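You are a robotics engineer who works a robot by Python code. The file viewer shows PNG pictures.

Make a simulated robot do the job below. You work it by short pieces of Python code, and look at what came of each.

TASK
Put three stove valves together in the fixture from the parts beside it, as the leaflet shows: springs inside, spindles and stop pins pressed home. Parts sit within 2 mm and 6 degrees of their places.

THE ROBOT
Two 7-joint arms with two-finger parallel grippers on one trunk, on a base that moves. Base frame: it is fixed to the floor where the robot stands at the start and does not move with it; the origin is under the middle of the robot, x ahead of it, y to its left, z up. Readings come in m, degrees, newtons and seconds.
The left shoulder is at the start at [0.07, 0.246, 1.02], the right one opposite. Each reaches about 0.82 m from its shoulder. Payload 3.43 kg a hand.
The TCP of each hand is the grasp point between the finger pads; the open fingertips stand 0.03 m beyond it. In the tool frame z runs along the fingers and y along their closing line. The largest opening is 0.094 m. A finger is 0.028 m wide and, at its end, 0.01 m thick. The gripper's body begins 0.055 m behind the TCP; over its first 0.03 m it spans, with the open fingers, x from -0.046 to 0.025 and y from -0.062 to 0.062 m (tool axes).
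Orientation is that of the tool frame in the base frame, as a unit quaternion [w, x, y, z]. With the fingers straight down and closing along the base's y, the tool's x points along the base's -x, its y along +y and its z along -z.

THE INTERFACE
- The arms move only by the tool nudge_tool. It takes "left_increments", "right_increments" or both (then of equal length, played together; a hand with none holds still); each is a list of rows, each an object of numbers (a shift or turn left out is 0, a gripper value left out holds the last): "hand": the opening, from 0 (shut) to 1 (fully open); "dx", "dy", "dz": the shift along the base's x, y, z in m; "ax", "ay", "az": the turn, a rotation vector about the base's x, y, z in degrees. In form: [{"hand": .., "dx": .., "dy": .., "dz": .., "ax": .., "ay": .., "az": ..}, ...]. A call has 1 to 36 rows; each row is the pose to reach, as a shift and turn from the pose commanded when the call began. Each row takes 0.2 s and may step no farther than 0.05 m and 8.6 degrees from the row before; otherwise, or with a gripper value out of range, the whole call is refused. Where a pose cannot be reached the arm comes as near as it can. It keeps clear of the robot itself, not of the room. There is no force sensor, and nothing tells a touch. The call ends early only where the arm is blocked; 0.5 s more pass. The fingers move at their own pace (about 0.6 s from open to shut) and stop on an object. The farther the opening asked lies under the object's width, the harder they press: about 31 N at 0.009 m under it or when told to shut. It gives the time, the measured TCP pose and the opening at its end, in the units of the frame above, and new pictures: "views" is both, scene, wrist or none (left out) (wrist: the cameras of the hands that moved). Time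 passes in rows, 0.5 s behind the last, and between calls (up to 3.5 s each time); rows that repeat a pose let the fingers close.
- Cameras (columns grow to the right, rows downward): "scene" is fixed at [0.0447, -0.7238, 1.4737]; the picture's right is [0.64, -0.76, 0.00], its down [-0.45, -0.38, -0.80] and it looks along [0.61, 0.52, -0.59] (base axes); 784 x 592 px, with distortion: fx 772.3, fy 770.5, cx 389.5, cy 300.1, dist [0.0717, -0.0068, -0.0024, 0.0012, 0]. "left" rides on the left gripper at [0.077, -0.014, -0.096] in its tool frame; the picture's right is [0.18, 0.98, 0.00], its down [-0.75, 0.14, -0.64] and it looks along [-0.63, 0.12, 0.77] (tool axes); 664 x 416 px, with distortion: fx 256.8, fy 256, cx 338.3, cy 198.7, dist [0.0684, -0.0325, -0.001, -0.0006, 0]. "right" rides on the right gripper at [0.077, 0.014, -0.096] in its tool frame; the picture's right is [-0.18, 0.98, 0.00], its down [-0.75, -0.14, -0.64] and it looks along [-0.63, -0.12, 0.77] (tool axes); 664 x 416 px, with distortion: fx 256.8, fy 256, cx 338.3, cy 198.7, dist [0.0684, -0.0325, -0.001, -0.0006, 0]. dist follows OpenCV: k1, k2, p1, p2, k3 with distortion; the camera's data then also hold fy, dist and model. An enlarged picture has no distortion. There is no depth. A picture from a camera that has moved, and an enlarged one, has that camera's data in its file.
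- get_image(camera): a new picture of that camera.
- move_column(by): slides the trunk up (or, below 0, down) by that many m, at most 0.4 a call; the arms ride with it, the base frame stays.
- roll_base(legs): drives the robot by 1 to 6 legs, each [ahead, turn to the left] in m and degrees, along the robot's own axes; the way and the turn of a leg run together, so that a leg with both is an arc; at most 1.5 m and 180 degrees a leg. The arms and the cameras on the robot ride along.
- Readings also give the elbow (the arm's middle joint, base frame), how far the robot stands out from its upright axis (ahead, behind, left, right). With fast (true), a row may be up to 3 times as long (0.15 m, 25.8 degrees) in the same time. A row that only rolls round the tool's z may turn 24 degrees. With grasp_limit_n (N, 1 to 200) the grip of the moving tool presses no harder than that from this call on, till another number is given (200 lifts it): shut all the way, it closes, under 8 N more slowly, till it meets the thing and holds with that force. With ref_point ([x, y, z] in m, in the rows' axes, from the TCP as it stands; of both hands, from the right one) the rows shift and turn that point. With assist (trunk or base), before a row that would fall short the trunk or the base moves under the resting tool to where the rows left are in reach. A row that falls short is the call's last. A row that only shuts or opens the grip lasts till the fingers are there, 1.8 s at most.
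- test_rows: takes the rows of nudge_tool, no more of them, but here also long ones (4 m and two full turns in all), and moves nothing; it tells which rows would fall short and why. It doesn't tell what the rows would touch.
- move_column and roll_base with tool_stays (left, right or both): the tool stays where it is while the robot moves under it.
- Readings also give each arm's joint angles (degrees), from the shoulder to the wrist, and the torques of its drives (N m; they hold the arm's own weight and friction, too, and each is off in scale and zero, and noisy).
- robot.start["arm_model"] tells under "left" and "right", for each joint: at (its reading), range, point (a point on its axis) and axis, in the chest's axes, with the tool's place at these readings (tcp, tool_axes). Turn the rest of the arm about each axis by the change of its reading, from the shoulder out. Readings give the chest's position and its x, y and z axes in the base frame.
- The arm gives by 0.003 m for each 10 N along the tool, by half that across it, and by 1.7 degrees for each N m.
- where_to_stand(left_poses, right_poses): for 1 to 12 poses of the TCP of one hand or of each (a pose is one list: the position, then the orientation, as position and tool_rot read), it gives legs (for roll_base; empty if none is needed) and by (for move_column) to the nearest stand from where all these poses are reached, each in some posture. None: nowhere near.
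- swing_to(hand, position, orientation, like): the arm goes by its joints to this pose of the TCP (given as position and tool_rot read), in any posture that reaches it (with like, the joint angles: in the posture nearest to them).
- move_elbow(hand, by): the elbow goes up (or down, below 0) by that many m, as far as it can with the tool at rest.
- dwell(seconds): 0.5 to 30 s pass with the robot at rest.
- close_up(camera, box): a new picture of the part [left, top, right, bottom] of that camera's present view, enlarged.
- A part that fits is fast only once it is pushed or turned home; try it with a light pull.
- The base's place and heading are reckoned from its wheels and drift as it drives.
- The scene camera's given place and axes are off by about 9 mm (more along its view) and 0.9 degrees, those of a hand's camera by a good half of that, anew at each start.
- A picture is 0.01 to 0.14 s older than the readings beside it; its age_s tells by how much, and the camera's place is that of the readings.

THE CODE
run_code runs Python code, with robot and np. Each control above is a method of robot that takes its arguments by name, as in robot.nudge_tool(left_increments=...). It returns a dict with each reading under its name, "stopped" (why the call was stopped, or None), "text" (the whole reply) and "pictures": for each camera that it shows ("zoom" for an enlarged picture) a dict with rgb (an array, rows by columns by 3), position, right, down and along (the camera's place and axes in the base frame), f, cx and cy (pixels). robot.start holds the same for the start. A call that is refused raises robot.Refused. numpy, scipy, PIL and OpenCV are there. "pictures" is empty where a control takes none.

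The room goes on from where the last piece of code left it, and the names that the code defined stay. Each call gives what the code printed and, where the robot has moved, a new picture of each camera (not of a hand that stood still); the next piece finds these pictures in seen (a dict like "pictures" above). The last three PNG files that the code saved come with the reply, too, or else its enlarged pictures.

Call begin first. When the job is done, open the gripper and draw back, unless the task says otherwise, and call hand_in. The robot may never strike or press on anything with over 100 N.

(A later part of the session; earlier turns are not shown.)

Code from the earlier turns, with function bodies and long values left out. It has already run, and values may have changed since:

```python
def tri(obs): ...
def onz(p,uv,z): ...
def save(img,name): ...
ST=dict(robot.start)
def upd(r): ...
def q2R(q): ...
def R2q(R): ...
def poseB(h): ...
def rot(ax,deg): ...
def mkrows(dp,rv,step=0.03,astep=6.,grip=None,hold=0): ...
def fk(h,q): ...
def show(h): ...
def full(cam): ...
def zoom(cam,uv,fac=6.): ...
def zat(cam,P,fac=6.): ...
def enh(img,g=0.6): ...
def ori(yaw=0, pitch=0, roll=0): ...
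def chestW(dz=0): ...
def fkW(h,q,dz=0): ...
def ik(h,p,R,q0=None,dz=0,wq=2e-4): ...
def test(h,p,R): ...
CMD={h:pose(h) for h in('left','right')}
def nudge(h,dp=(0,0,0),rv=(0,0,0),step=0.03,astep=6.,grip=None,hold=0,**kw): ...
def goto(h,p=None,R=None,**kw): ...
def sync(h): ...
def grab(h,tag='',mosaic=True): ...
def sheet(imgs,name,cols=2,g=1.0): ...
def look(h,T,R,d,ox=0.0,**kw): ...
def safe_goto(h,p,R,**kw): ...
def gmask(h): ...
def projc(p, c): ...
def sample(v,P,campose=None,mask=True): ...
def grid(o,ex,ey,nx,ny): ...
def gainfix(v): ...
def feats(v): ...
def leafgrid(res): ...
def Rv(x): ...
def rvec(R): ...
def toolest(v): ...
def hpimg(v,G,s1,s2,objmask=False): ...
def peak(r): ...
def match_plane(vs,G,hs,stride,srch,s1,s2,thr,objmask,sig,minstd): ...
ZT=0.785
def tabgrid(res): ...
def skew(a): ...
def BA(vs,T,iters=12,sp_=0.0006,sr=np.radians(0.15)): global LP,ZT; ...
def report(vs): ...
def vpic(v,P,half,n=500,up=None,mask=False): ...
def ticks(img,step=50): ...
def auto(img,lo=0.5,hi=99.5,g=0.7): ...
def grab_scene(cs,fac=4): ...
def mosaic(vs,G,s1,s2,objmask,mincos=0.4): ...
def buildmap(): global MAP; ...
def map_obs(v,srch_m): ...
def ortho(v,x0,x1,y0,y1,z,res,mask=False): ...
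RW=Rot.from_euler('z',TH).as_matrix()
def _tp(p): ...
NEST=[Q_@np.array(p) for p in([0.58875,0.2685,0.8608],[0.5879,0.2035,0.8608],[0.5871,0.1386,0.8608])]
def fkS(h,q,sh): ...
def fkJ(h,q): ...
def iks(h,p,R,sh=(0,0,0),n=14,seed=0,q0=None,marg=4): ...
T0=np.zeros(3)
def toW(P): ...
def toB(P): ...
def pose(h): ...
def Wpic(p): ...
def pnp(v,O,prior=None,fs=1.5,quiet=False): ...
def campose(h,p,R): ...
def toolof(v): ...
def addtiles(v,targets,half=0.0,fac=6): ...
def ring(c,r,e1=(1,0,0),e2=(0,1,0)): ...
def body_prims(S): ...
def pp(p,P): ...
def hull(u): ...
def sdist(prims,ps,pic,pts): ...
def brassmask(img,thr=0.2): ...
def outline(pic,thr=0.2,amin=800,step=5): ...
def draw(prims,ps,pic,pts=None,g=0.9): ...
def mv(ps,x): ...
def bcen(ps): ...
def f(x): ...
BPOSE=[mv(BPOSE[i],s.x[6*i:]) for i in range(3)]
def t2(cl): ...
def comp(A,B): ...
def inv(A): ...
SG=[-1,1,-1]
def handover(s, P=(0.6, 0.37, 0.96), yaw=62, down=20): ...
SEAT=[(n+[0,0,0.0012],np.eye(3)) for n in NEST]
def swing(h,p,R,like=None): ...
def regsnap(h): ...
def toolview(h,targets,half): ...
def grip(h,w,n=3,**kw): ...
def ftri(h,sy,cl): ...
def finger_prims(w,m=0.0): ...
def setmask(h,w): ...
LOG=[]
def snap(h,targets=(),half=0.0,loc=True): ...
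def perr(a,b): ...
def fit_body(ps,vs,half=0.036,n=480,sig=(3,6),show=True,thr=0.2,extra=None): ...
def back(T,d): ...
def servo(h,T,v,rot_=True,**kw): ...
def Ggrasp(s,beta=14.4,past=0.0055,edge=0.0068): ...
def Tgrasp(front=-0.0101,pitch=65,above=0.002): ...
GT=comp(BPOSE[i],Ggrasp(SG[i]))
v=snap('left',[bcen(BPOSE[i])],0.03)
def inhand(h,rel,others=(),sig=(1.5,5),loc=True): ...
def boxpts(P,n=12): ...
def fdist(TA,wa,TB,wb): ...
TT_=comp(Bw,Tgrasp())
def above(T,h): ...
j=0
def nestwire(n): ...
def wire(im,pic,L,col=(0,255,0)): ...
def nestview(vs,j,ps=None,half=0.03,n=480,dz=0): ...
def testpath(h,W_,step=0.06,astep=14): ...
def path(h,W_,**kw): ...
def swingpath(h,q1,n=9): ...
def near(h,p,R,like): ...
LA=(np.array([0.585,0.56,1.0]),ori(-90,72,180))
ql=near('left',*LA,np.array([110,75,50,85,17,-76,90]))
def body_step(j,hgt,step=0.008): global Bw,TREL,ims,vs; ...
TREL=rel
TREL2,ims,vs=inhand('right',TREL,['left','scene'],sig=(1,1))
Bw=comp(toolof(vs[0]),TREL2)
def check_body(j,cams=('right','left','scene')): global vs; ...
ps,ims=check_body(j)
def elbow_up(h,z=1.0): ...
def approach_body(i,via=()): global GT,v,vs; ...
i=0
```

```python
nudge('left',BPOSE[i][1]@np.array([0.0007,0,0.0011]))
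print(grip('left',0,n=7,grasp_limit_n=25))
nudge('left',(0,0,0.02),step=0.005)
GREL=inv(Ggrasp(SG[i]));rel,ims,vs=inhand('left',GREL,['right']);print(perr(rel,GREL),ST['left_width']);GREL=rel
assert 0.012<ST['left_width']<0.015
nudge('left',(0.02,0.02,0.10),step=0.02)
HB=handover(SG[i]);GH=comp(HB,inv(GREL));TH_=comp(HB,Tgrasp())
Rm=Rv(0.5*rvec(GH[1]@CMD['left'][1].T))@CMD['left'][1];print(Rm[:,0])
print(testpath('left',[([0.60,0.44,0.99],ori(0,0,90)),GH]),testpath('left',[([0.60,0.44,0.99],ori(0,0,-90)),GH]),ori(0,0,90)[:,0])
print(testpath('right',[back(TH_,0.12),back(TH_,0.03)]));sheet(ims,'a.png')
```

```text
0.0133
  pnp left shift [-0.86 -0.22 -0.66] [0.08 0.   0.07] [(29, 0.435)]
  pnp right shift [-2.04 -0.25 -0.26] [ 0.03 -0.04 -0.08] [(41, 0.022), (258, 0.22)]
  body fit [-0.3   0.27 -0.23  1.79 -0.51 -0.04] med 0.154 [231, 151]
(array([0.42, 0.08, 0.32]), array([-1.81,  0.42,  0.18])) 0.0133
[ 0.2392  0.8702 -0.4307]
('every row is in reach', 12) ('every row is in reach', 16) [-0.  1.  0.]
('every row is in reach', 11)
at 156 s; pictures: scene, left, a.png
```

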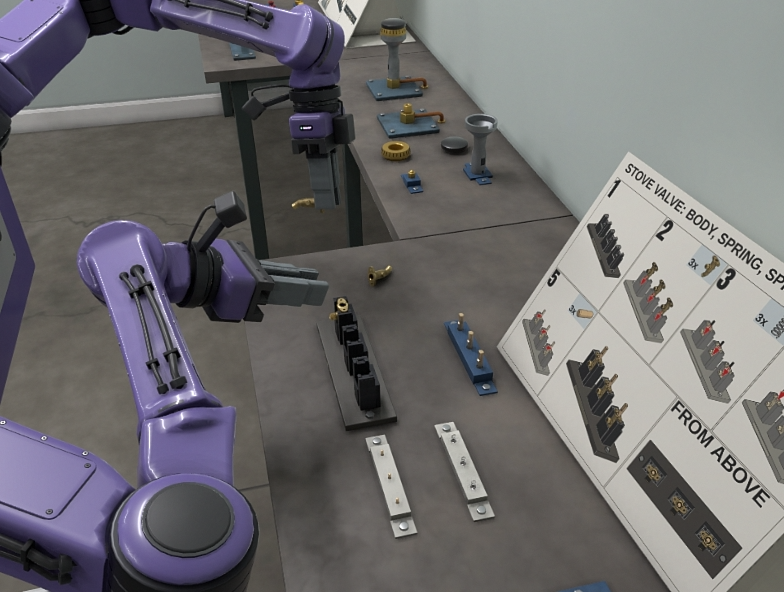

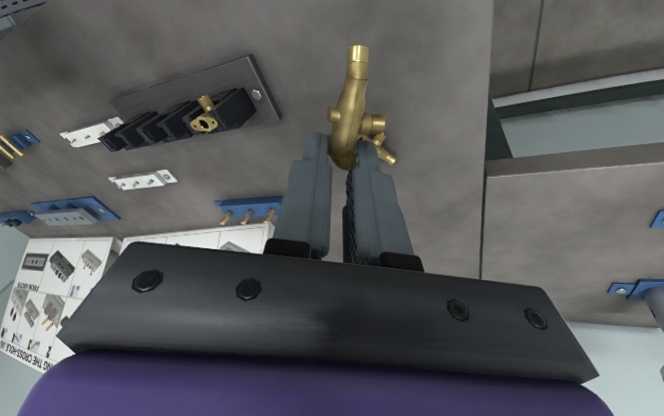

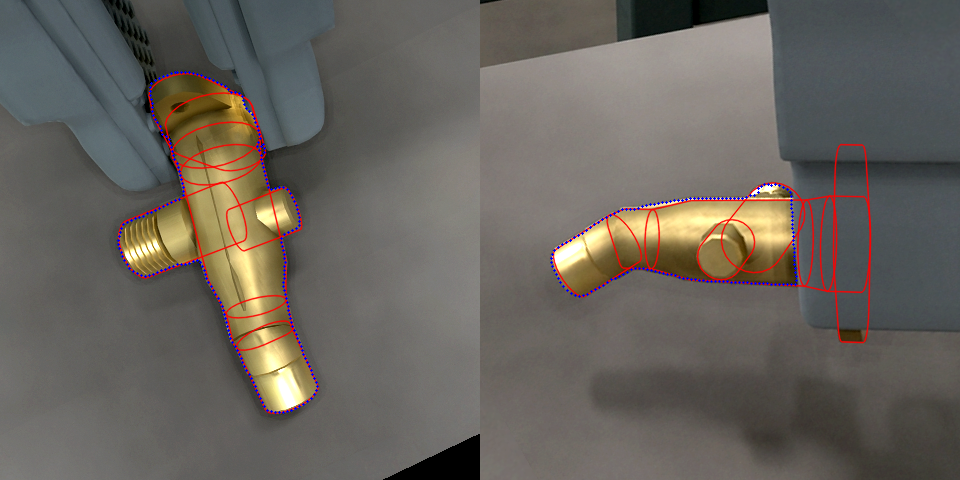

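```python
def reframe():
    global T0
    d=np.array([l[1][0]-l[2][0] for l in LOG]);m=d.mean(0);print('offset',m*1000,d.std(0)*1000,len(d))
    T0=T0-RW@m
    for h in CMD: CMD[h]=(CMD[h][0]+m,CMD[h][1])
    LOG.clear()
reframe()
assert path('left',[([0.60,0.44,0.99],ori(0,0,90)),GH],step=0.02,astep=6);show('left')
assert path('right',[back(TH_,0.12),back(TH_,0.03)],step=0.02,grip=0.022/0.094);show('right');print(toW(ST['right_elbow']))
def take_approach():
    global GREL,Bw,vs,TT_
    GREL,ims,vs=inhand('left',GREL,['right','scene']);Bw=comp(toolof(vs[0]),GREL);TT_=comp(Bw,Tgrasp())
    c=fdist(TT_,0.022,toolof(vs[0]),0.0131);print('clear',c);assert c>1.0
    servo('right',back(TT_,0.005),vs[1],step=0.01)
    rel,ims,vs=inhand('left',GREL,['right'],sig=(1,1.5));Bw=comp(toolof(vs[0]),rel);TT_=comp(Bw,Tgrasp())
    servo('right',TT_,vs[1],step=0.005)
    rel,ims2,vs=inhand('left',GREL,['right'],sig=(1,1.5));Bw=comp(toolof(vs[0]),rel);TT_=comp(Bw,Tgrasp())
    print('T in body frame err',perr(comp(inv(Bw),toolof(vs[1])),Tgrasp()));sheet(ims+ims2,'a.png',4)
take_approach()
```

```text
offset [-0.8135 -0.0451 -0.1781] [0.5021 0.5159 0.5109] 31
left p [0.5959 0.3821 0.9809] x [ 0.986 -0.077 -0.148] y [ 0.009 -0.862  0.508] z [-0.166 -0.502 -0.849] w 0.0133 q [95.8, 56.0, 89.7, 93.2, -25.4, -100.3, -113.5]
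right p [0.6013 0.3028 0.9805] x [-0.882  0.471 -0.002] y [0.159 0.302 0.94 ] z [ 0.443  0.829 -0.341] w 0.0223 q [104.9, 25.7, 67.1, 107.6, 9.9, 16.2, -4.7]
[ 0.4162 -0.1574  1.1521]
  pnp left shift [-0.29  0.3   0.22] [-0.06 -0.05  0.03] [(110, 0.329)]
  pnp right shift [-0.88 -0.29 -0.28] [0.04 0.11 0.05] [(78, 0.331)]
  body fit [-0.37 -0.19 -0.32  0.07  0.31 -0.15] med 0.183 [228, 181, 84]
clear 2.158777234439643
  servo err [ 9.67 21.09 -8.38] [-0.11  0.08 -0.06]
  pnp left shift [-0.97 -0.59 -0.1 ] [-0.04  0.02  0.05] [(114, 0.297)]
  pnp right shift [-0.98 -0.96  0.29] [ 0.05 -0.01  0.05] [(77, 0.458)]
  body fit [-0.22 -0.01 -0.05  0.32  0.36 -0.18] med 0.208 [229, 172]
  servo err [ 2.32  3.66 -2.01] [ 0.25  0.6  -0.25]
  pnp left shift [-1.08 -0.59 -0.05] [-0.05  0.    0.06] [(117, 0.323)]
  pnp right shift [-0.75 -0.94 -0.19] [0.04 0.04 0.04] [(72, 0.394)]
  body fit [ 0.08  0.18  0.19 -0.08  0.32 -0.16] med 0.176 [222, 172]
T in body frame err (array([-0.24,  1.14,  0.26]), array([ 0.  , -0.31, -0.21]))
at 170 s; pictures: scene, right, left, a.png
```

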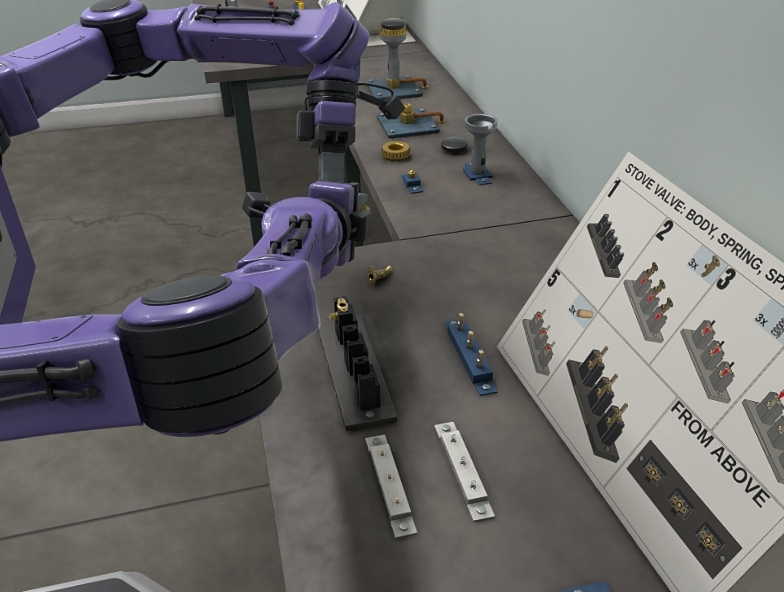

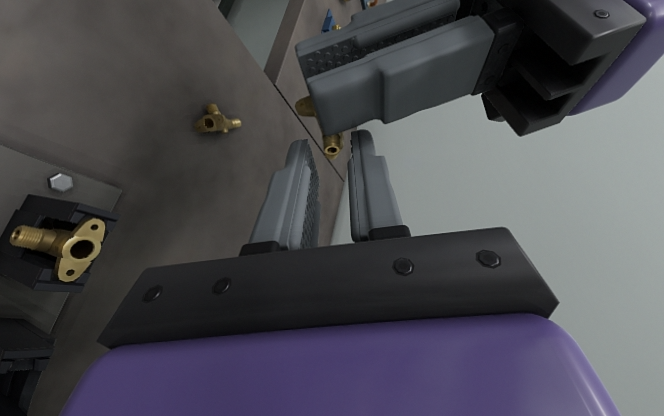

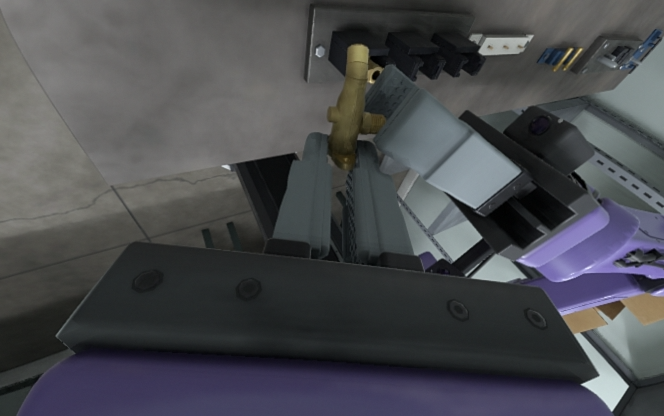

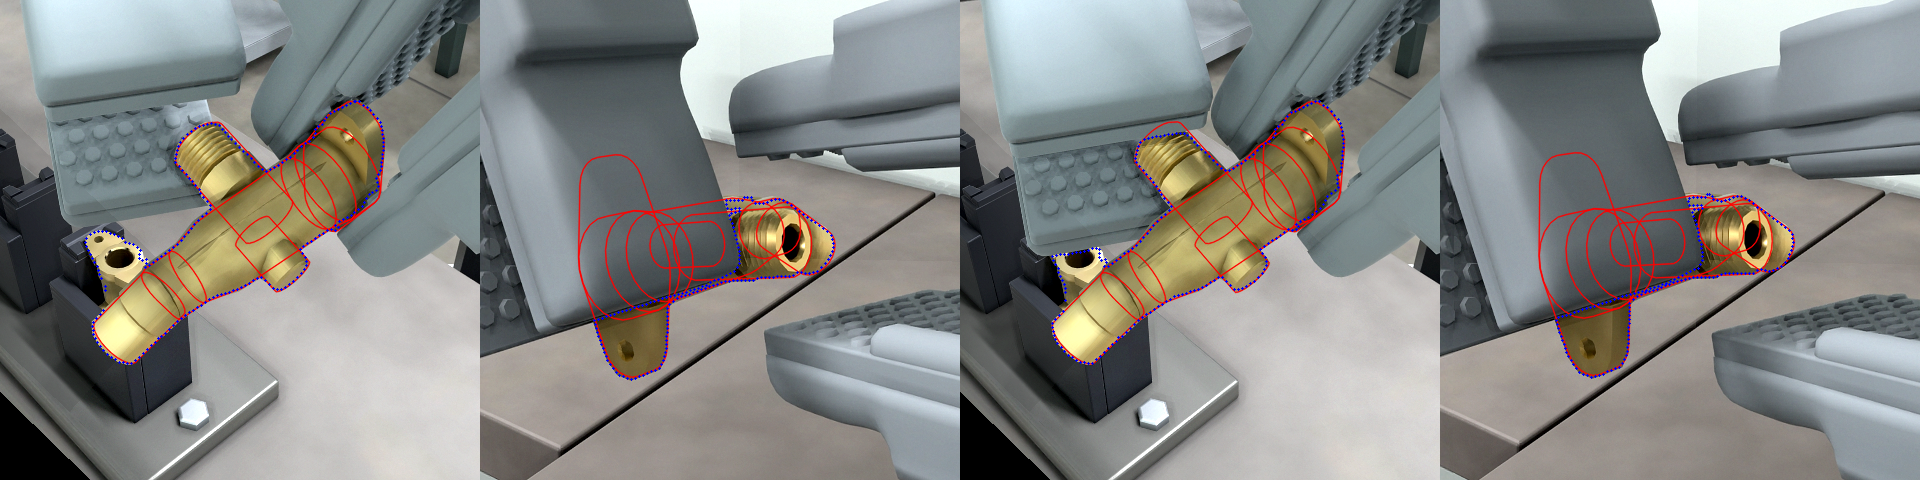

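```python
def take_finish(corr):
    global TREL,Bw,vs
    nudge('right',Bw[1]@np.array(corr)/1000)
    print(grip('right',0,n=7,grasp_limit_n=200))
    rel,ims,vs=inhand('left',GREL,['right'],sig=(1,1.5));Bw=comp(toolof(vs[0]),rel);print(perr(rel,GREL))
    TREL=comp(inv(toolof(vs[1])),Bw);print('vs plan',perr(inv(TREL),Tgrasp()))
    assert 0.007<ST['right_width']<0.0105
    print(grip('left',0.019,n=3))
    nudge('left',Bw[1][:,2]*0.012,step=0.004)
    nudge('left',Bw[1][:,2]*0.004-CMD['left'][1][:,2]*0.035,step=0.012)
    rel,ims2,vs=inhand('right',TREL,['left']);print(perr(rel,TREL),'vs plan',perr(inv(rel),Tgrasp()));TREL=rel
    sheet(ims+ims2,'a.png',4)
take_finish([0,-0.9,0])
nudge('left',(0,0.09,0.04),grip=1.0)
j=2;TS=comp(above(SEAT[j],0.06),inv(TREL))
print(testpath('right',[([0.55,0.20,0.98],TS[1]),TS]))
```

```text
0.0076
  pnp left shift [-0.95 -0.55 -0.15] [-0.04  0.02  0.06] [(116, 0.307)]
  pnp right shift [ 0.15 -0.14 -0.42] [ 0.06 -0.08  0.06] [(88, 0.355)]
  body fit [-0.12  0.16  0.23  0.13  0.19 -0.23] med 0.31 [224, 142]
(array([-0.16, -0.05, -0.36]), array([ 0.15, -0.28,  0.08]))
vs plan (array([-0.17,  0.43,  0.14]), array([-0.02, -0.29,  0.01]))
0.019
  pnp right shift [-0.03  0.06 -0.17] [-0.03 -0.07  0.03] [(91, 0.37)]
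  pnp left shift [0.15 0.49 0.19] [-0.02 -0.1   0.05] [(75, 0.286)]
  body fit [-0.64 -0.2   0.01 -0.94 -0.24  0.36] med 0.187 [203, 183]
(array([ 0.46, -0.3 , -0.49]), array([ 0.72,  0.11, -0.74])) vs plan (array([ 0.06,  0.94, -0.4 ]), array([ 0.35, -0.18, -0.95]))
('every row is in reach', 11)
at 177 s; pictures: scene, right, left, a.png
```

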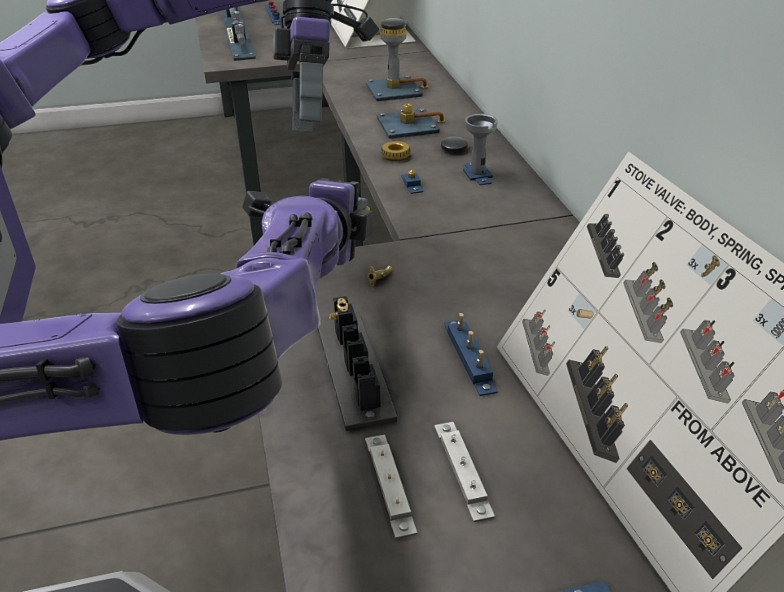

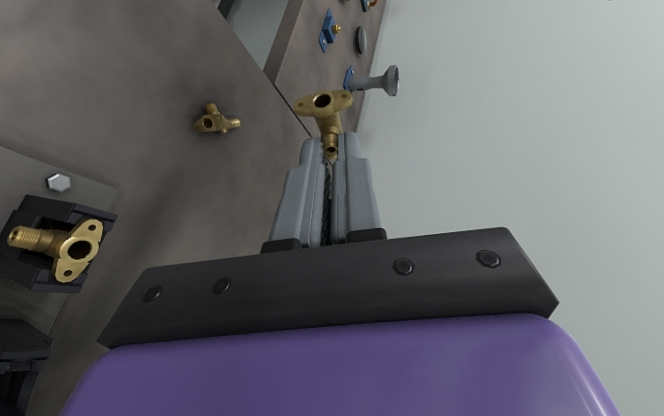

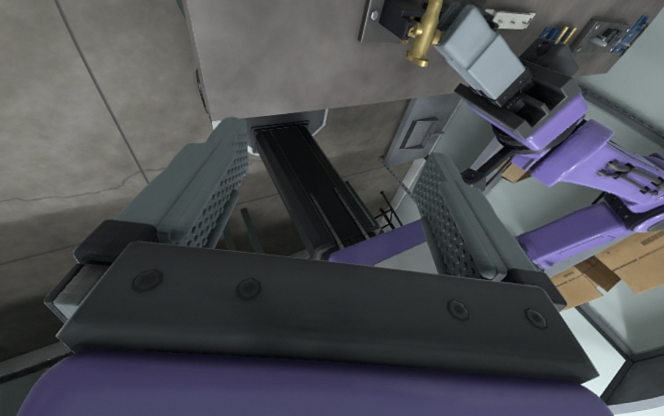

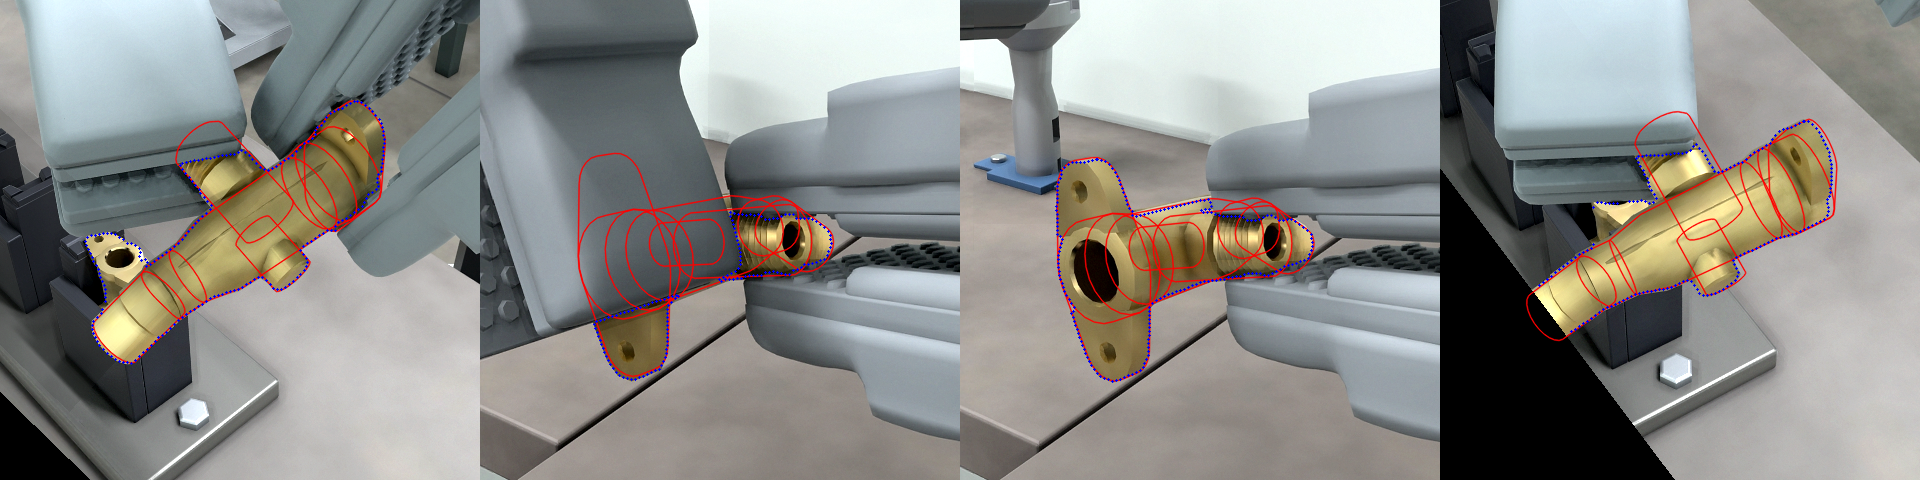

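```python
def to_nest(j):
    global TS,TREL,Bw,vs,ims
    TS=comp(above(SEAT[j],0.06),inv(TREL));y=NEST[j][1]
    assert path('right',[([0.55,y+0.05,0.98],TS[1])],step=0.02,astep=5);elbow_up('right',1.06)
    assert path('right',[TS],step=0.02);elbow_up('right',1.02);show('right')
def left_obs(j):
    y=NEST[j][1];assert path('left',[([0.585,y+0.17,0.93],ori(-90,72,180))]);show('left')
def body_step(j,hgt,step=0.008,sig=(1,0.3)):
    global TREL,Bw,vs,ims
    aim=above(SEAT[j],hgt);T=comp(aim,inv(TREL));servo('right',T,vs[0],step=step,rot_=hgt>0.01)
    rel,ims,vs=inhand('right',TREL,['left','scene'],sig=sig);Bw=comp(toolof(vs[0]),rel);print('body vs aim',hgt,perr(Bw,aim),'by tool',perr(comp(toolof(vs[0]),TREL),aim),'elbow',toW(ST['right_elbow']).round(2))
    if hgt>0.02: TREL=rel
to_nest(j)
swing('left',*LA,like=ql);left_obs(j)
TREL,ims,vs=inhand('right',TREL,['left','scene']);Bw=comp(toolof(vs[0]),TREL);print('body vs aim',perr(Bw,above(SEAT[j],0.06)))
sheet(ims+nestview(vs,j,half=0.024),'b.png',3)
assert np.abs(perr(Bw,above(SEAT[j],0.06))[0]).max()<3
body_step(j,0.04,sig=(1,2));body_step(j,0.015);body_step(j,0.004)
sheet(ims+nestview(vs,j,half=0.024),'a.png',3)
```

```text
right elbow [ 0.43 -0.13  1.05]
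right elbow [ 0.4  -0.18  1.02]
right p [0.5425 0.1463 0.9072] x [ 0.418 -0.016  0.908] y [-0.016 -1.    -0.01 ] z [ 0.908 -0.011 -0.418] w 0.0076 q [74.3, 32.2, 81.8, 131.2, -36.8, 121.0, 56.6]
left p [0.585  0.3165 0.93  ] x [ 0.001 -0.308  0.952] y [-1.    -0.004 -0.001] z [ 0.004 -0.952 -0.308] w 0.0937 q [107.0, 57.7, 51.2, 101.3, 17.8, -54.1, 86.0]
  pnp right shift [-0.71 -0.43 -0.83] [ 0.06 -0.09  0.08] [(6, 0.053), (261, 0.243)]
  pnp left shift [ 0.18 -0.05  0.22] [ 0.09  0.05 -0.18] [(28, 0.02), (174, 0.296)]
  body fit [ 0.51 -0.04 -0.42 -0.67 -0.04 -1.15] med 0.184 [208, 262, 257]
body vs aim (array([-0.33,  0.08, -0.77]), array([-0.39, -0.08, -1.03]))
  servo err [  0.3   -0.75 -19.16] [0.39 0.08 1.03]
  pnp right shift [-0.71 -0.03 -0.21] [ 0.06  0.   -0.03] [(4, 0.131), (252, 0.243)]
  pnp left shift [-0.5   0.37  0.22] [ 0.05  0.05 -0.05] [(27, 0.015), (188, 0.29)]
  body fit [ 0.01 -0.05  0.21 -0.05 -0.26  0.42] med 0.172 [196, 220, 206]
body vs aim 0.04 (array([-0.16,  0.33, -0.11]), array([-0.47, -0.2 ,  0.11])) by tool (array([-0.07,  0.37, -0.32]), array([-0.42,  0.06, -0.31])) elbow [ 0.39 -0.19  1.01]
  servo err [  0.11  -0.13 -24.73] [ 0.47  0.2  -0.11]
  pnp right shift [-0.63  0.23 -0.14] [0.01 0.08 0.05] [(3, 0.193), (199, 0.255)]
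  pnp left shift [-0.38  0.49  0.21] [ 0.04  0.05 -0.08] [(27, 0.017), (218, 0.301)]
  body fit [ 0.22  0.3   0.01  1.07 -0.83  0.53] med 0.206 [189, 154, 165]
body vs aim 0.015 (array([-0.1 ,  0.09, -0.67]), array([ 1.23, -0.75,  0.71])) by tool (array([-0.  ,  0.2 , -0.68]), array([0.16, 0.09, 0.18])) elbow [ 0.39 -0.19  0.99]
  servo err [  0.03  -0.11 -10.39] [-0.16 -0.09 -0.18]
  pnp right shift [-0.93 -0.21 -0.2 ] [ 0.01 -0.07  0.03] [(2, 0.841), (176, 0.26)]
  pnp left shift [-0.61  0.25  0.36] [ 0.06  0.06 -0.07] [(27, 0.019), (223, 0.304)]
  body fit [ 0.79  0.35  0.08  1.08 -2.43  0.47] med 0.253 [183, 139, 152]
body vs aim 0.004 (array([ 0.37, -0.17,  0.7 ]), array([ 1.23, -2.39,  0.58])) by tool (array([ 0.51, -0.1 ,  0.65]), array([0.15, 0.05, 0.11])) elbow [ 0.38 -0.19  0.99]
at 195 s; pictures: scene, right, left, b.png, a.png
```

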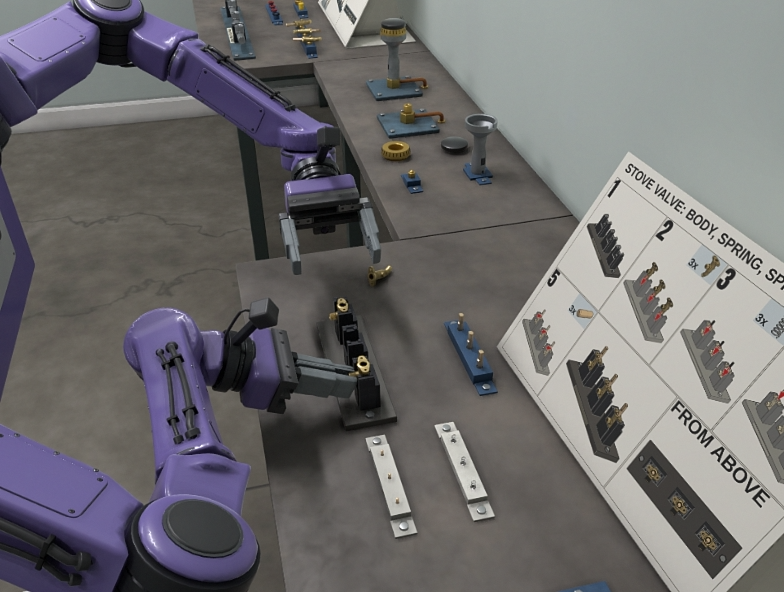

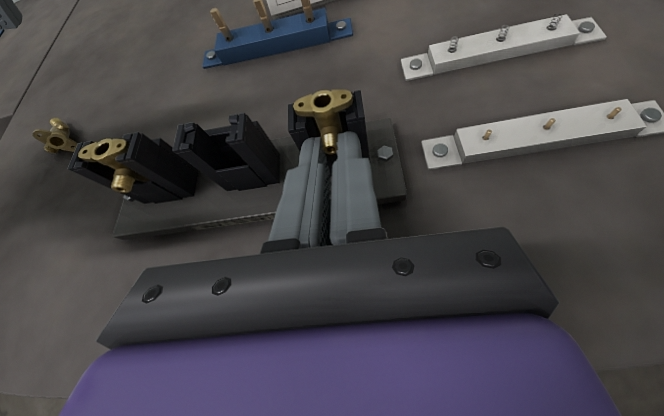

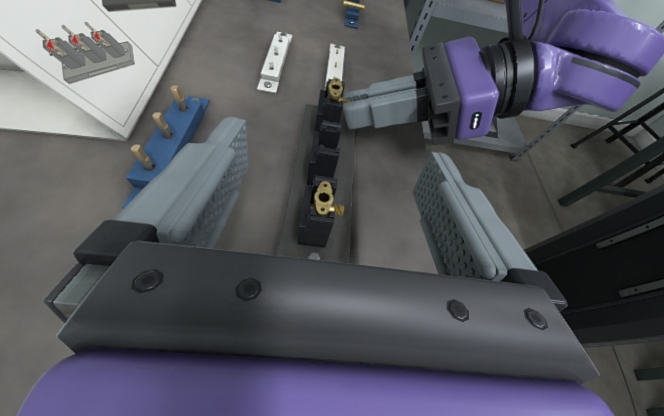

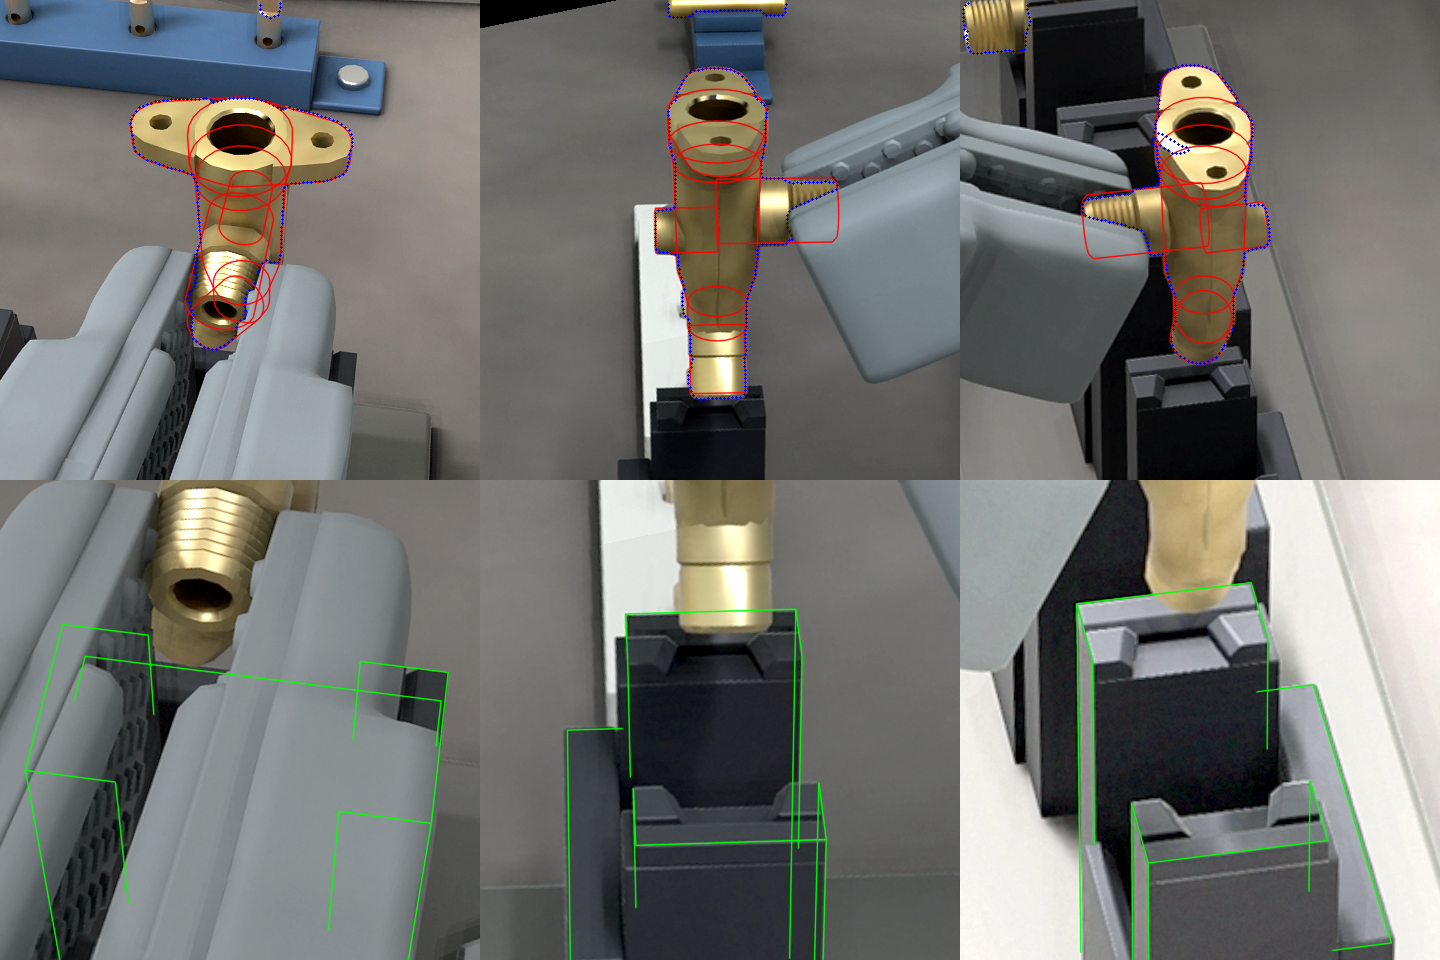

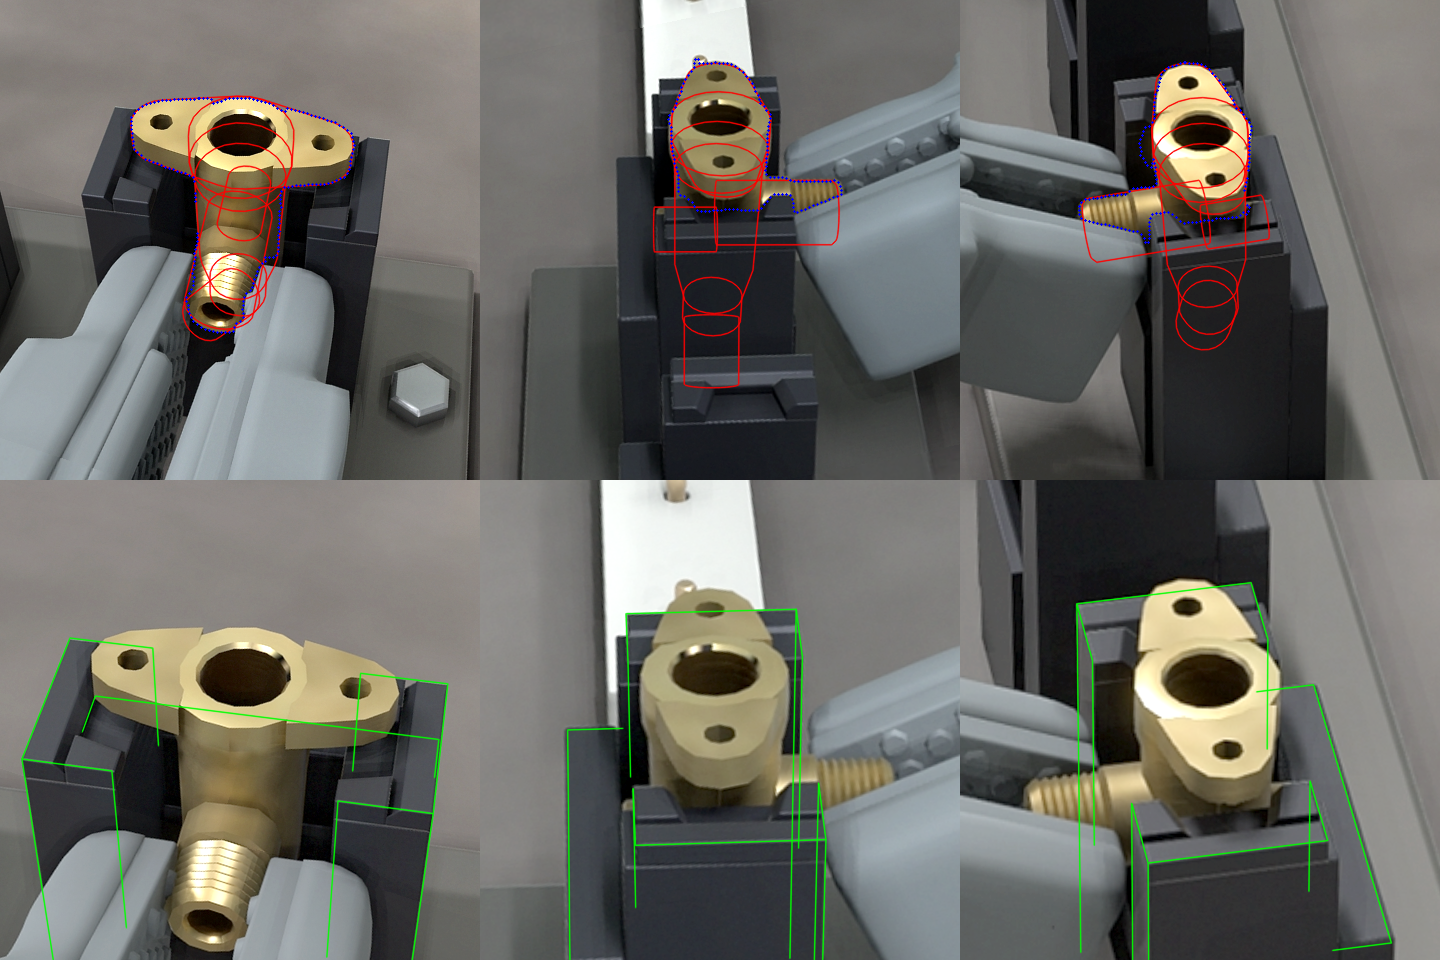

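```python
nudge('right',(-0.0004,0.0001,-0.0046),step=0.0025)
v=snap('right');e=perr(comp(toolof(v),TREL),SEAT[j]);print('by tool',e)
if np.abs(e[0]).max()<1.2:
    print(grip('right',0.018,n=3));nudge('right',(-0.02,0,0.004),step=0.006)
ps,ims=check_body(j);sheet(ims+nestview(vs,j,half=0.024),'a.png',3)
```

```text
pnp right shift [-0.19 -0.24 -0.52] [0.04 0.03 0.06] [(171, 0.254)]
by tool (array([ 0.34, -0.41, -0.07]), array([0.16, 0.04, 0.19]))
0.0177
  pnp right shift [-0.11 -0.56 -0.63] [0.04 0.06 0.06] [(185, 0.27)]
  pnp left shift [-0.55  0.53  0.3 ] [ 0.04  0.04 -0.08] [(27, 0.012), (225, 0.292)]
  body fit [ 0.37  0.07 -0.23  0.51 -0.17  0.92] med 0.208 [171, 137, 148]
seated (array([ 0.3 , -0.13, -0.23]), array([ 0.51, -0.17,  0.92]))
at 198 s; pictures: scene, right, a.png
```

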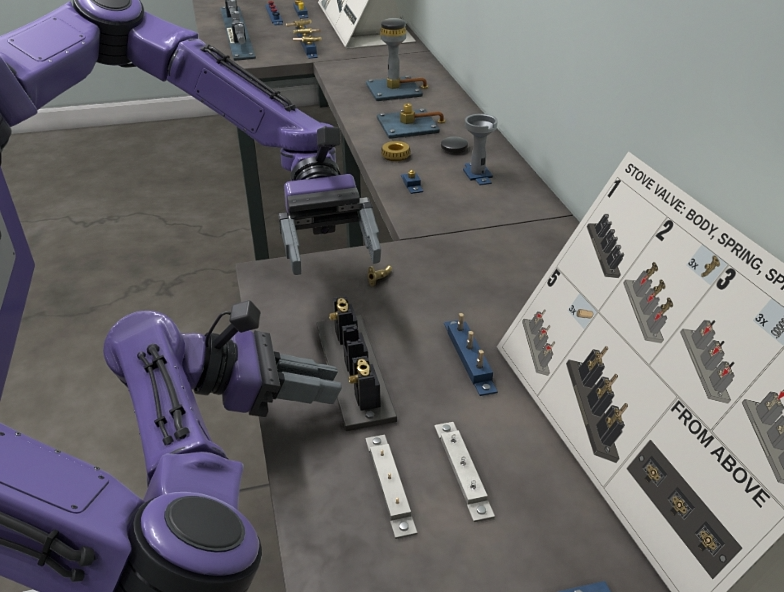

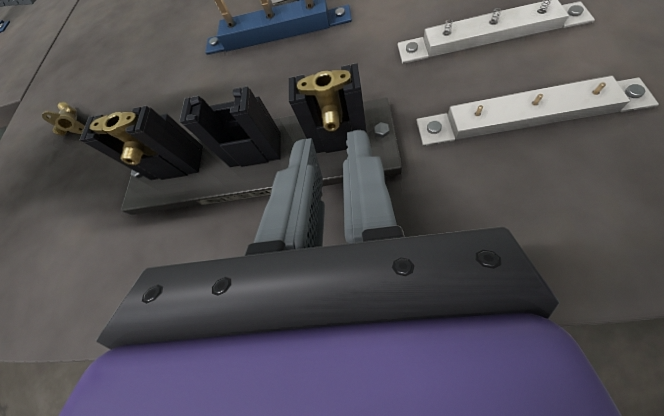

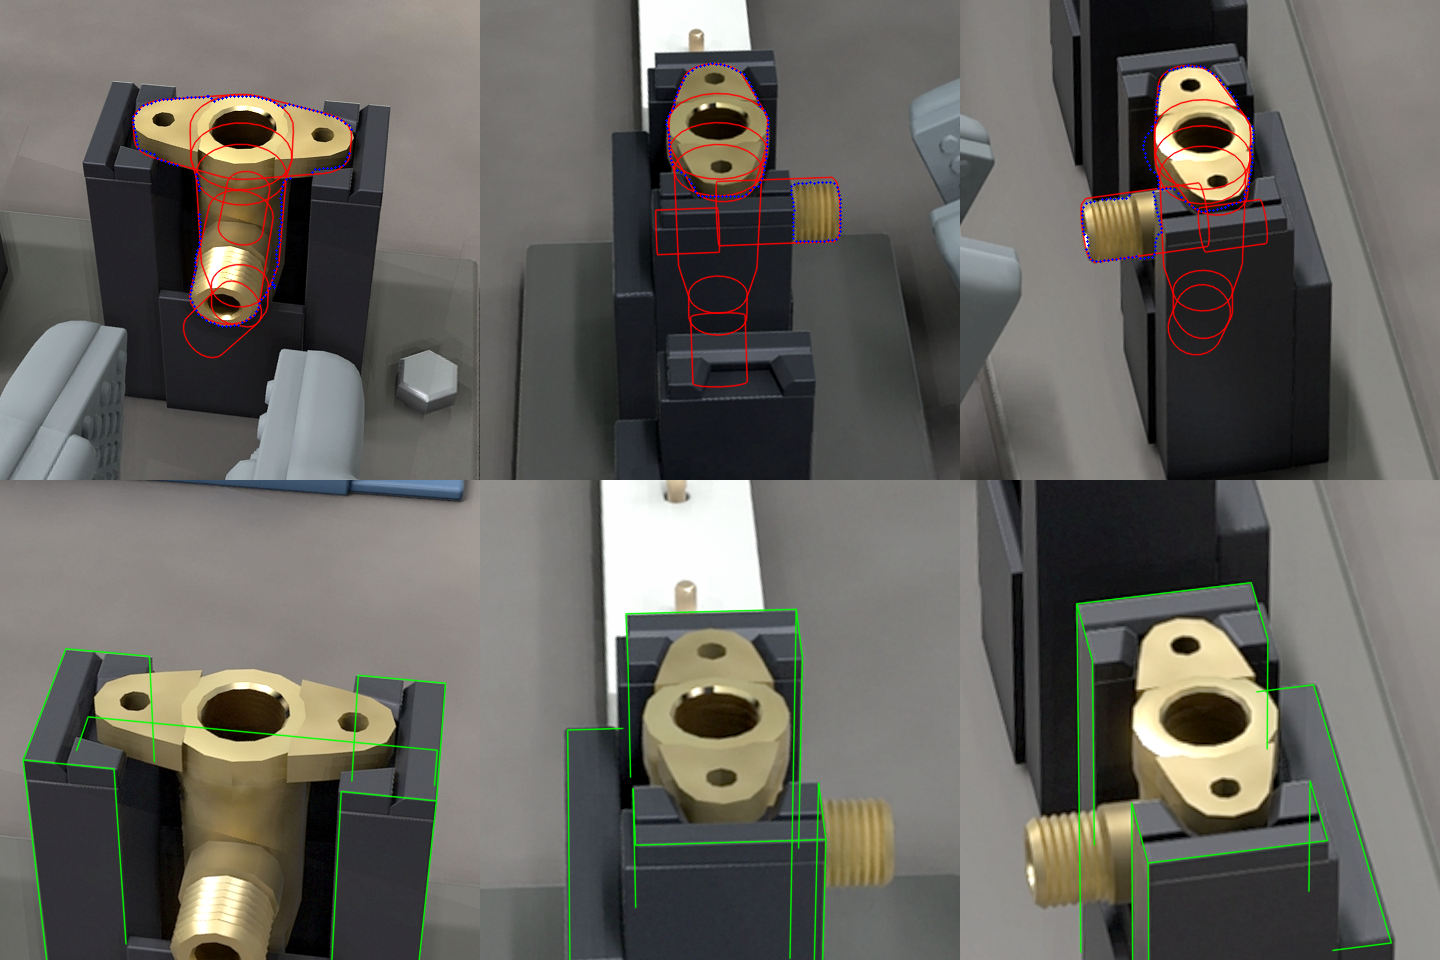

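```python
nudge('right',(-0.01,0,0.02),step=0.01);elbow_up('right',1.03)
print(path('right',[([0.52,0.10,0.98],ori(15,65,180))]));elbow_up('right',1.06)
i=1;approach_body(i,via=[([0.585,0.42,0.97],ori(-90,40,140)),([0.63,0.42,0.96],ori(0,0,30)),([0.65,0.42,0.95],ori(0,0,100))])
```

```text
right elbow [ 0.39 -0.18  1.  ]
skip 2 right hand would fall short: row 2 (row 2: joint 4 at its end (1 is at the shoulder); short by 0.043 m and 6.0 degrees; the last pose is in reach with the trunk moved by 0.1 m; with assist the robot looks for a place from which the rows are in reach)
False
right elbow [ 0.42 -0.16  1.06]
lowest finger point 0.005883313231447751
skip 27 left hand would fall short: row 22, 23, 24, 25, 26, 27 (row 22: joint 7 at its end (1 is at the shoulder); short by 0.0 m and 52.0 degrees; another posture of the arm reaches the last pose; with assist the robot looks for a place from which the rows are in reach)
Traceback (most recent call last):
  File "code54", line 4, in <module>
    i=1;approach_body(i,via=[([0.585,0.42,0.97],ori(-90,40,140)),([0.63,0.42,0.96],ori(0,0,30)),([0.65,0.42,0.95],ori(0,0,100))])
        ~~~~~~~~~~~~~^^^^^^^^^^^^^^^^^^^^^^^^^^^^^^^^^^^^^^^^^^^^^^^^^^^^^^^^^^^^^^^^^^^^^^^^^^^^^^^^^^^^^^^^^^^^^^^^^^^^^^^^^^^^
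  File "code48", line 10, in approach_body
    assert path('left',list(via)+[back(GT,0.09),back(GT,0.035)],grip=0.025/0.094);show('left')
           ~~~~^^^^^^^^^^^^^^^^^^^^^^^^^^^^^^^^^^^^^^^^^^^^^^^^^^^^^^^^^^^^^^^^^^
AssertionError
at 200 s; pictures: scene, right
```

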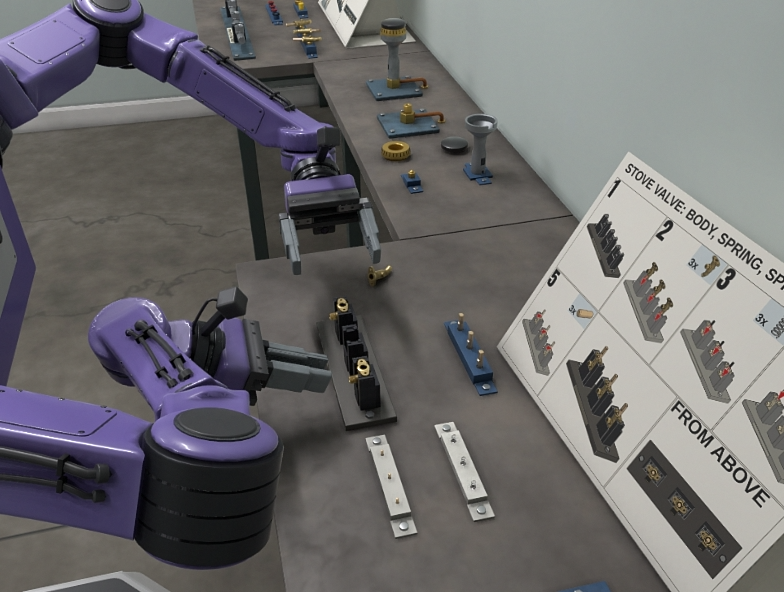

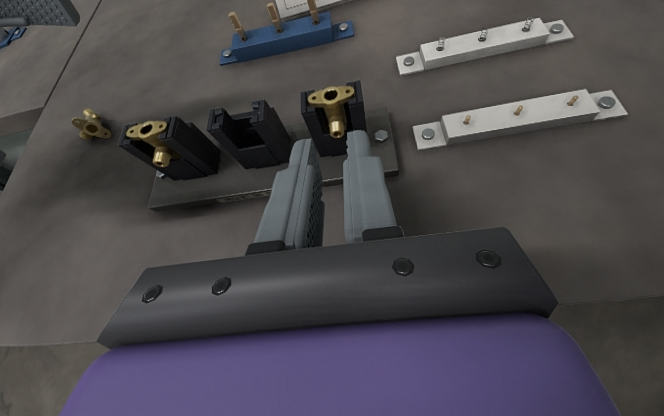

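```python
print(path('left',[([0.585,0.42,0.97],ori(-90,40,140)),([0.63,0.42,0.96],ori(0,0,30))]));show('left')
print(path('right',[([0.52,0.18,0.97],ori(15,65,180))]));elbow_up('right',1.06)
approach_body(i,via=[([0.65,0.42,0.95],ori(0,0,100))])
```

```text
True
left p [0.629  0.4219 0.9598] x [-0.867  0.498 -0.003] y [ 0.498  0.867 -0.001] z [ 0.002 -0.002 -1.   ] w 0.0937 q [122.8, 43.0, 55.1, 92.8, -38.5, -93.8, 39.3]
True
right elbow [ 0.4  -0.19  1.09]
lowest finger point 0.005883313231447751
left p [0.6565 0.4081 0.8739] x [ 0.782  0.56  -0.275] y [ 0.6   -0.796  0.085] z [-0.171 -0.231 -0.958] w 0.0248 q [94.9, 42.1, 78.4, 75.6, -36.2, -101.4, -80.5]
  pnp left shift [-0.96 -0.18 -0.19] [ 0.03 -0.04  0.01] [(1, 0.033), (196, 0.321)]
  servo err [ -4.18  -7.35 -30.68] [-0.06  0.27 -0.25]
  pnp left shift [-0.53  0.55  0.33] [-0.09 -0.11  0.18] [(102, 0.296)]
  servo err [-1.11 -1.54 -2.55] [ 0.38 -0.38  0.29]
  pnp left shift [ 0.18  0.9  -0.71] [-0.05  0.02  0.07] [(101, 0.28)]
  body fit [-0.03  0.45  0.39 -0.58  1.52 -0.39] med 0.154 [226, 120]
(array([0.06, 0.63, 0.97]), array([-0.58,  1.52, -0.39])) grasp err (array([-0.16, -1.1 ,  1.18]), array([ 1.81, -0.13,  0.67]))
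at 218 s; pictures: scene, right, left, a.png
```

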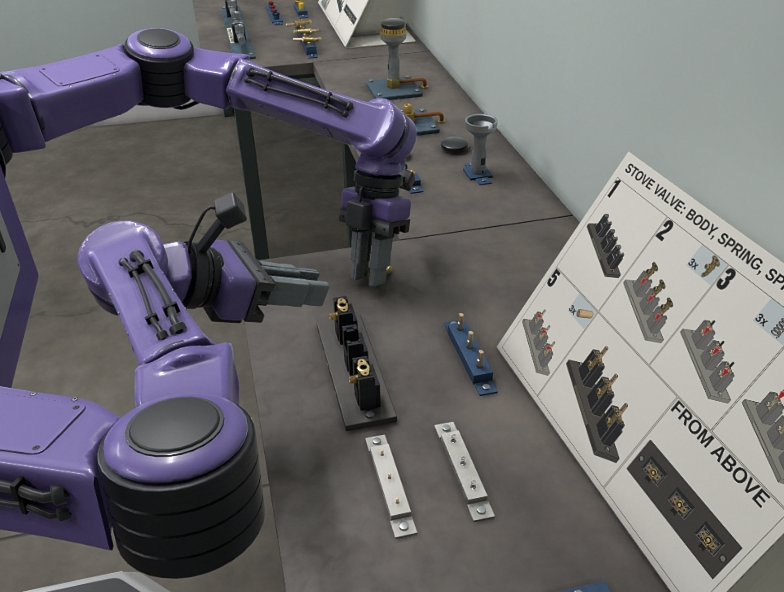

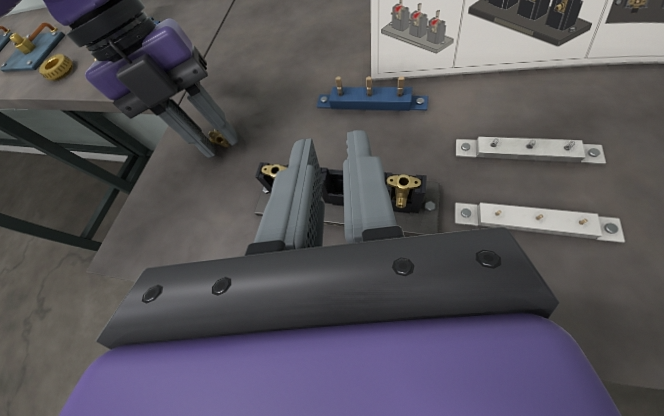

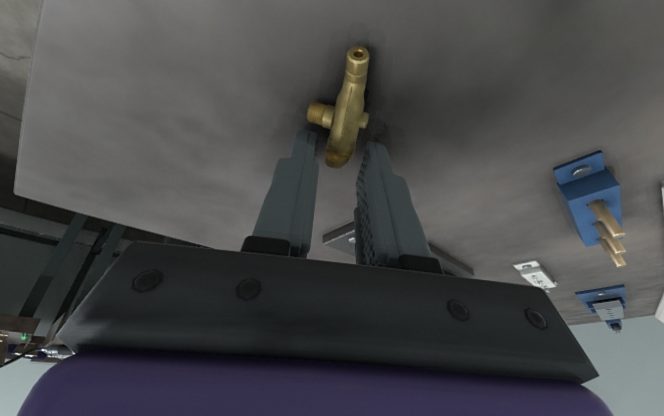

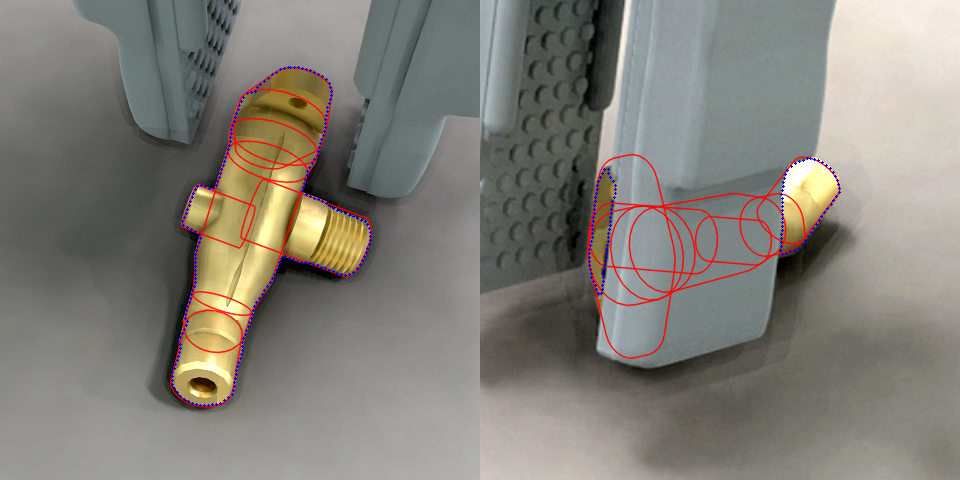

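```python
print(grip('left',0,n=7,grasp_limit_n=25))
nudge('left',(0,0,0.02),step=0.005)
GREL=inv(Ggrasp(SG[i]));rel,ims,vs=inhand('left',GREL,['right']);print(perr(rel,GREL),ST['left_width']);GREL=rel
assert 0.012<ST['left_width']<0.015
nudge('left',(0.0,0.02,0.10),step=0.02)
HB=handover(SG[i]);GH=comp(HB,inv(GREL));TH_=comp(HB,Tgrasp())
print(testpath('left',[GH]),GH)
print(testpath('right',[back(TH_,0.12),back(TH_,0.03)]));sheet(ims,'a.png')
for T in(back(TH_,0.12),TH_):
    for x in iks('right',*T,n=10): print(round(x[0]),x[1].round(0),x[2].round(2))
```

```text
0.0134
  pnp left shift [-0.48  0.39 -0.12] [-0.04 -0.04  0.09] [(159, 0.312)]
  pnp right shift [-1.11 -0.06 -0.63] [0.12 0.   0.11] [(40, 0.016), (276, 0.3)]
  body fit [0.22 0.09 0.11 1.11 1.27 0.01] med 0.16 [227, 104]
(array([ 0.19,  0.26, -0.29]), array([ 1.57, -0.34, -0.49])) 0.0134
('every row is in reach', 7) (array([0.612 , 0.374 , 0.9811]), array([[-0.6056,  0.7233, -0.3318],
       [ 0.7826,  0.4659, -0.4128],
       [-0.144 , -0.5096, -0.8483]]))
('every row is in reach', 8)
12 [  81.   43.   98.  132. -126.  -42.  -33.] [ 0.38 -0.23  1.04]
12 [  84.   43.   95.  132. -128.  -40.  -30.] [ 0.38 -0.23  1.06]
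12 [158.   5.  33. 132. -54.  42. -92.] [ 0.28 -0.06  1.34]
12 [  96.   43.   84.  132. -134.  -34.  -20.] [ 0.38 -0.23  1.1 ]
12 [  97.   43.   83.  132. -135.  -34.  -19.] [ 0.38 -0.23  1.1 ]
12 [  94.   43.   86.  132. -133.  -35.  -22.] [ 0.38 -0.23  1.09]
12 [ 59.  38. 118. 132.  31.  55. 105.] [ 0.36 -0.21  0.96]
12 [ 80.  43.  99. 132.  32.  42. 125.] [ 0.38 -0.23  1.04]
9 [148.  17.  40. 132. 155. -32.  85.] [ 0.32 -0.12  1.31]
4 [144.  22.  43. 132. 160. -29.  74.] [ 0.33 -0.14  1.29]
35 [ 75.  21.  97. 109.  25.  40. 125.] [ 0.42 -0.13  1.01]
35 [ 59.  17. 111. 109.  24.  50. 104.] [ 0.4  -0.11  0.94]
31 [  72.   20.   99.  109. -133.  -42.  -38.] [ 0.42 -0.13  1.  ]
27 [  80.   21.   92.  109. -137.  -38.  -29.] [ 0.43 -0.13  1.03]
26 [  83.   21.   90.  109. -138.  -36.  -26.] [ 0.43 -0.13  1.04]
26 [ 129.    3.   49.  109.  -29.   29. -123.] [ 0.39 -0.05  1.25]
26 [  83.   21.   89.  109. -138.  -36.  -26.] [ 0.43 -0.13  1.04]
16 [ 139.   -7.   41.  109.  -41.   35. -101.] [0.36 0.   1.28]
at 223 s; pictures: scene, left, a.png
```

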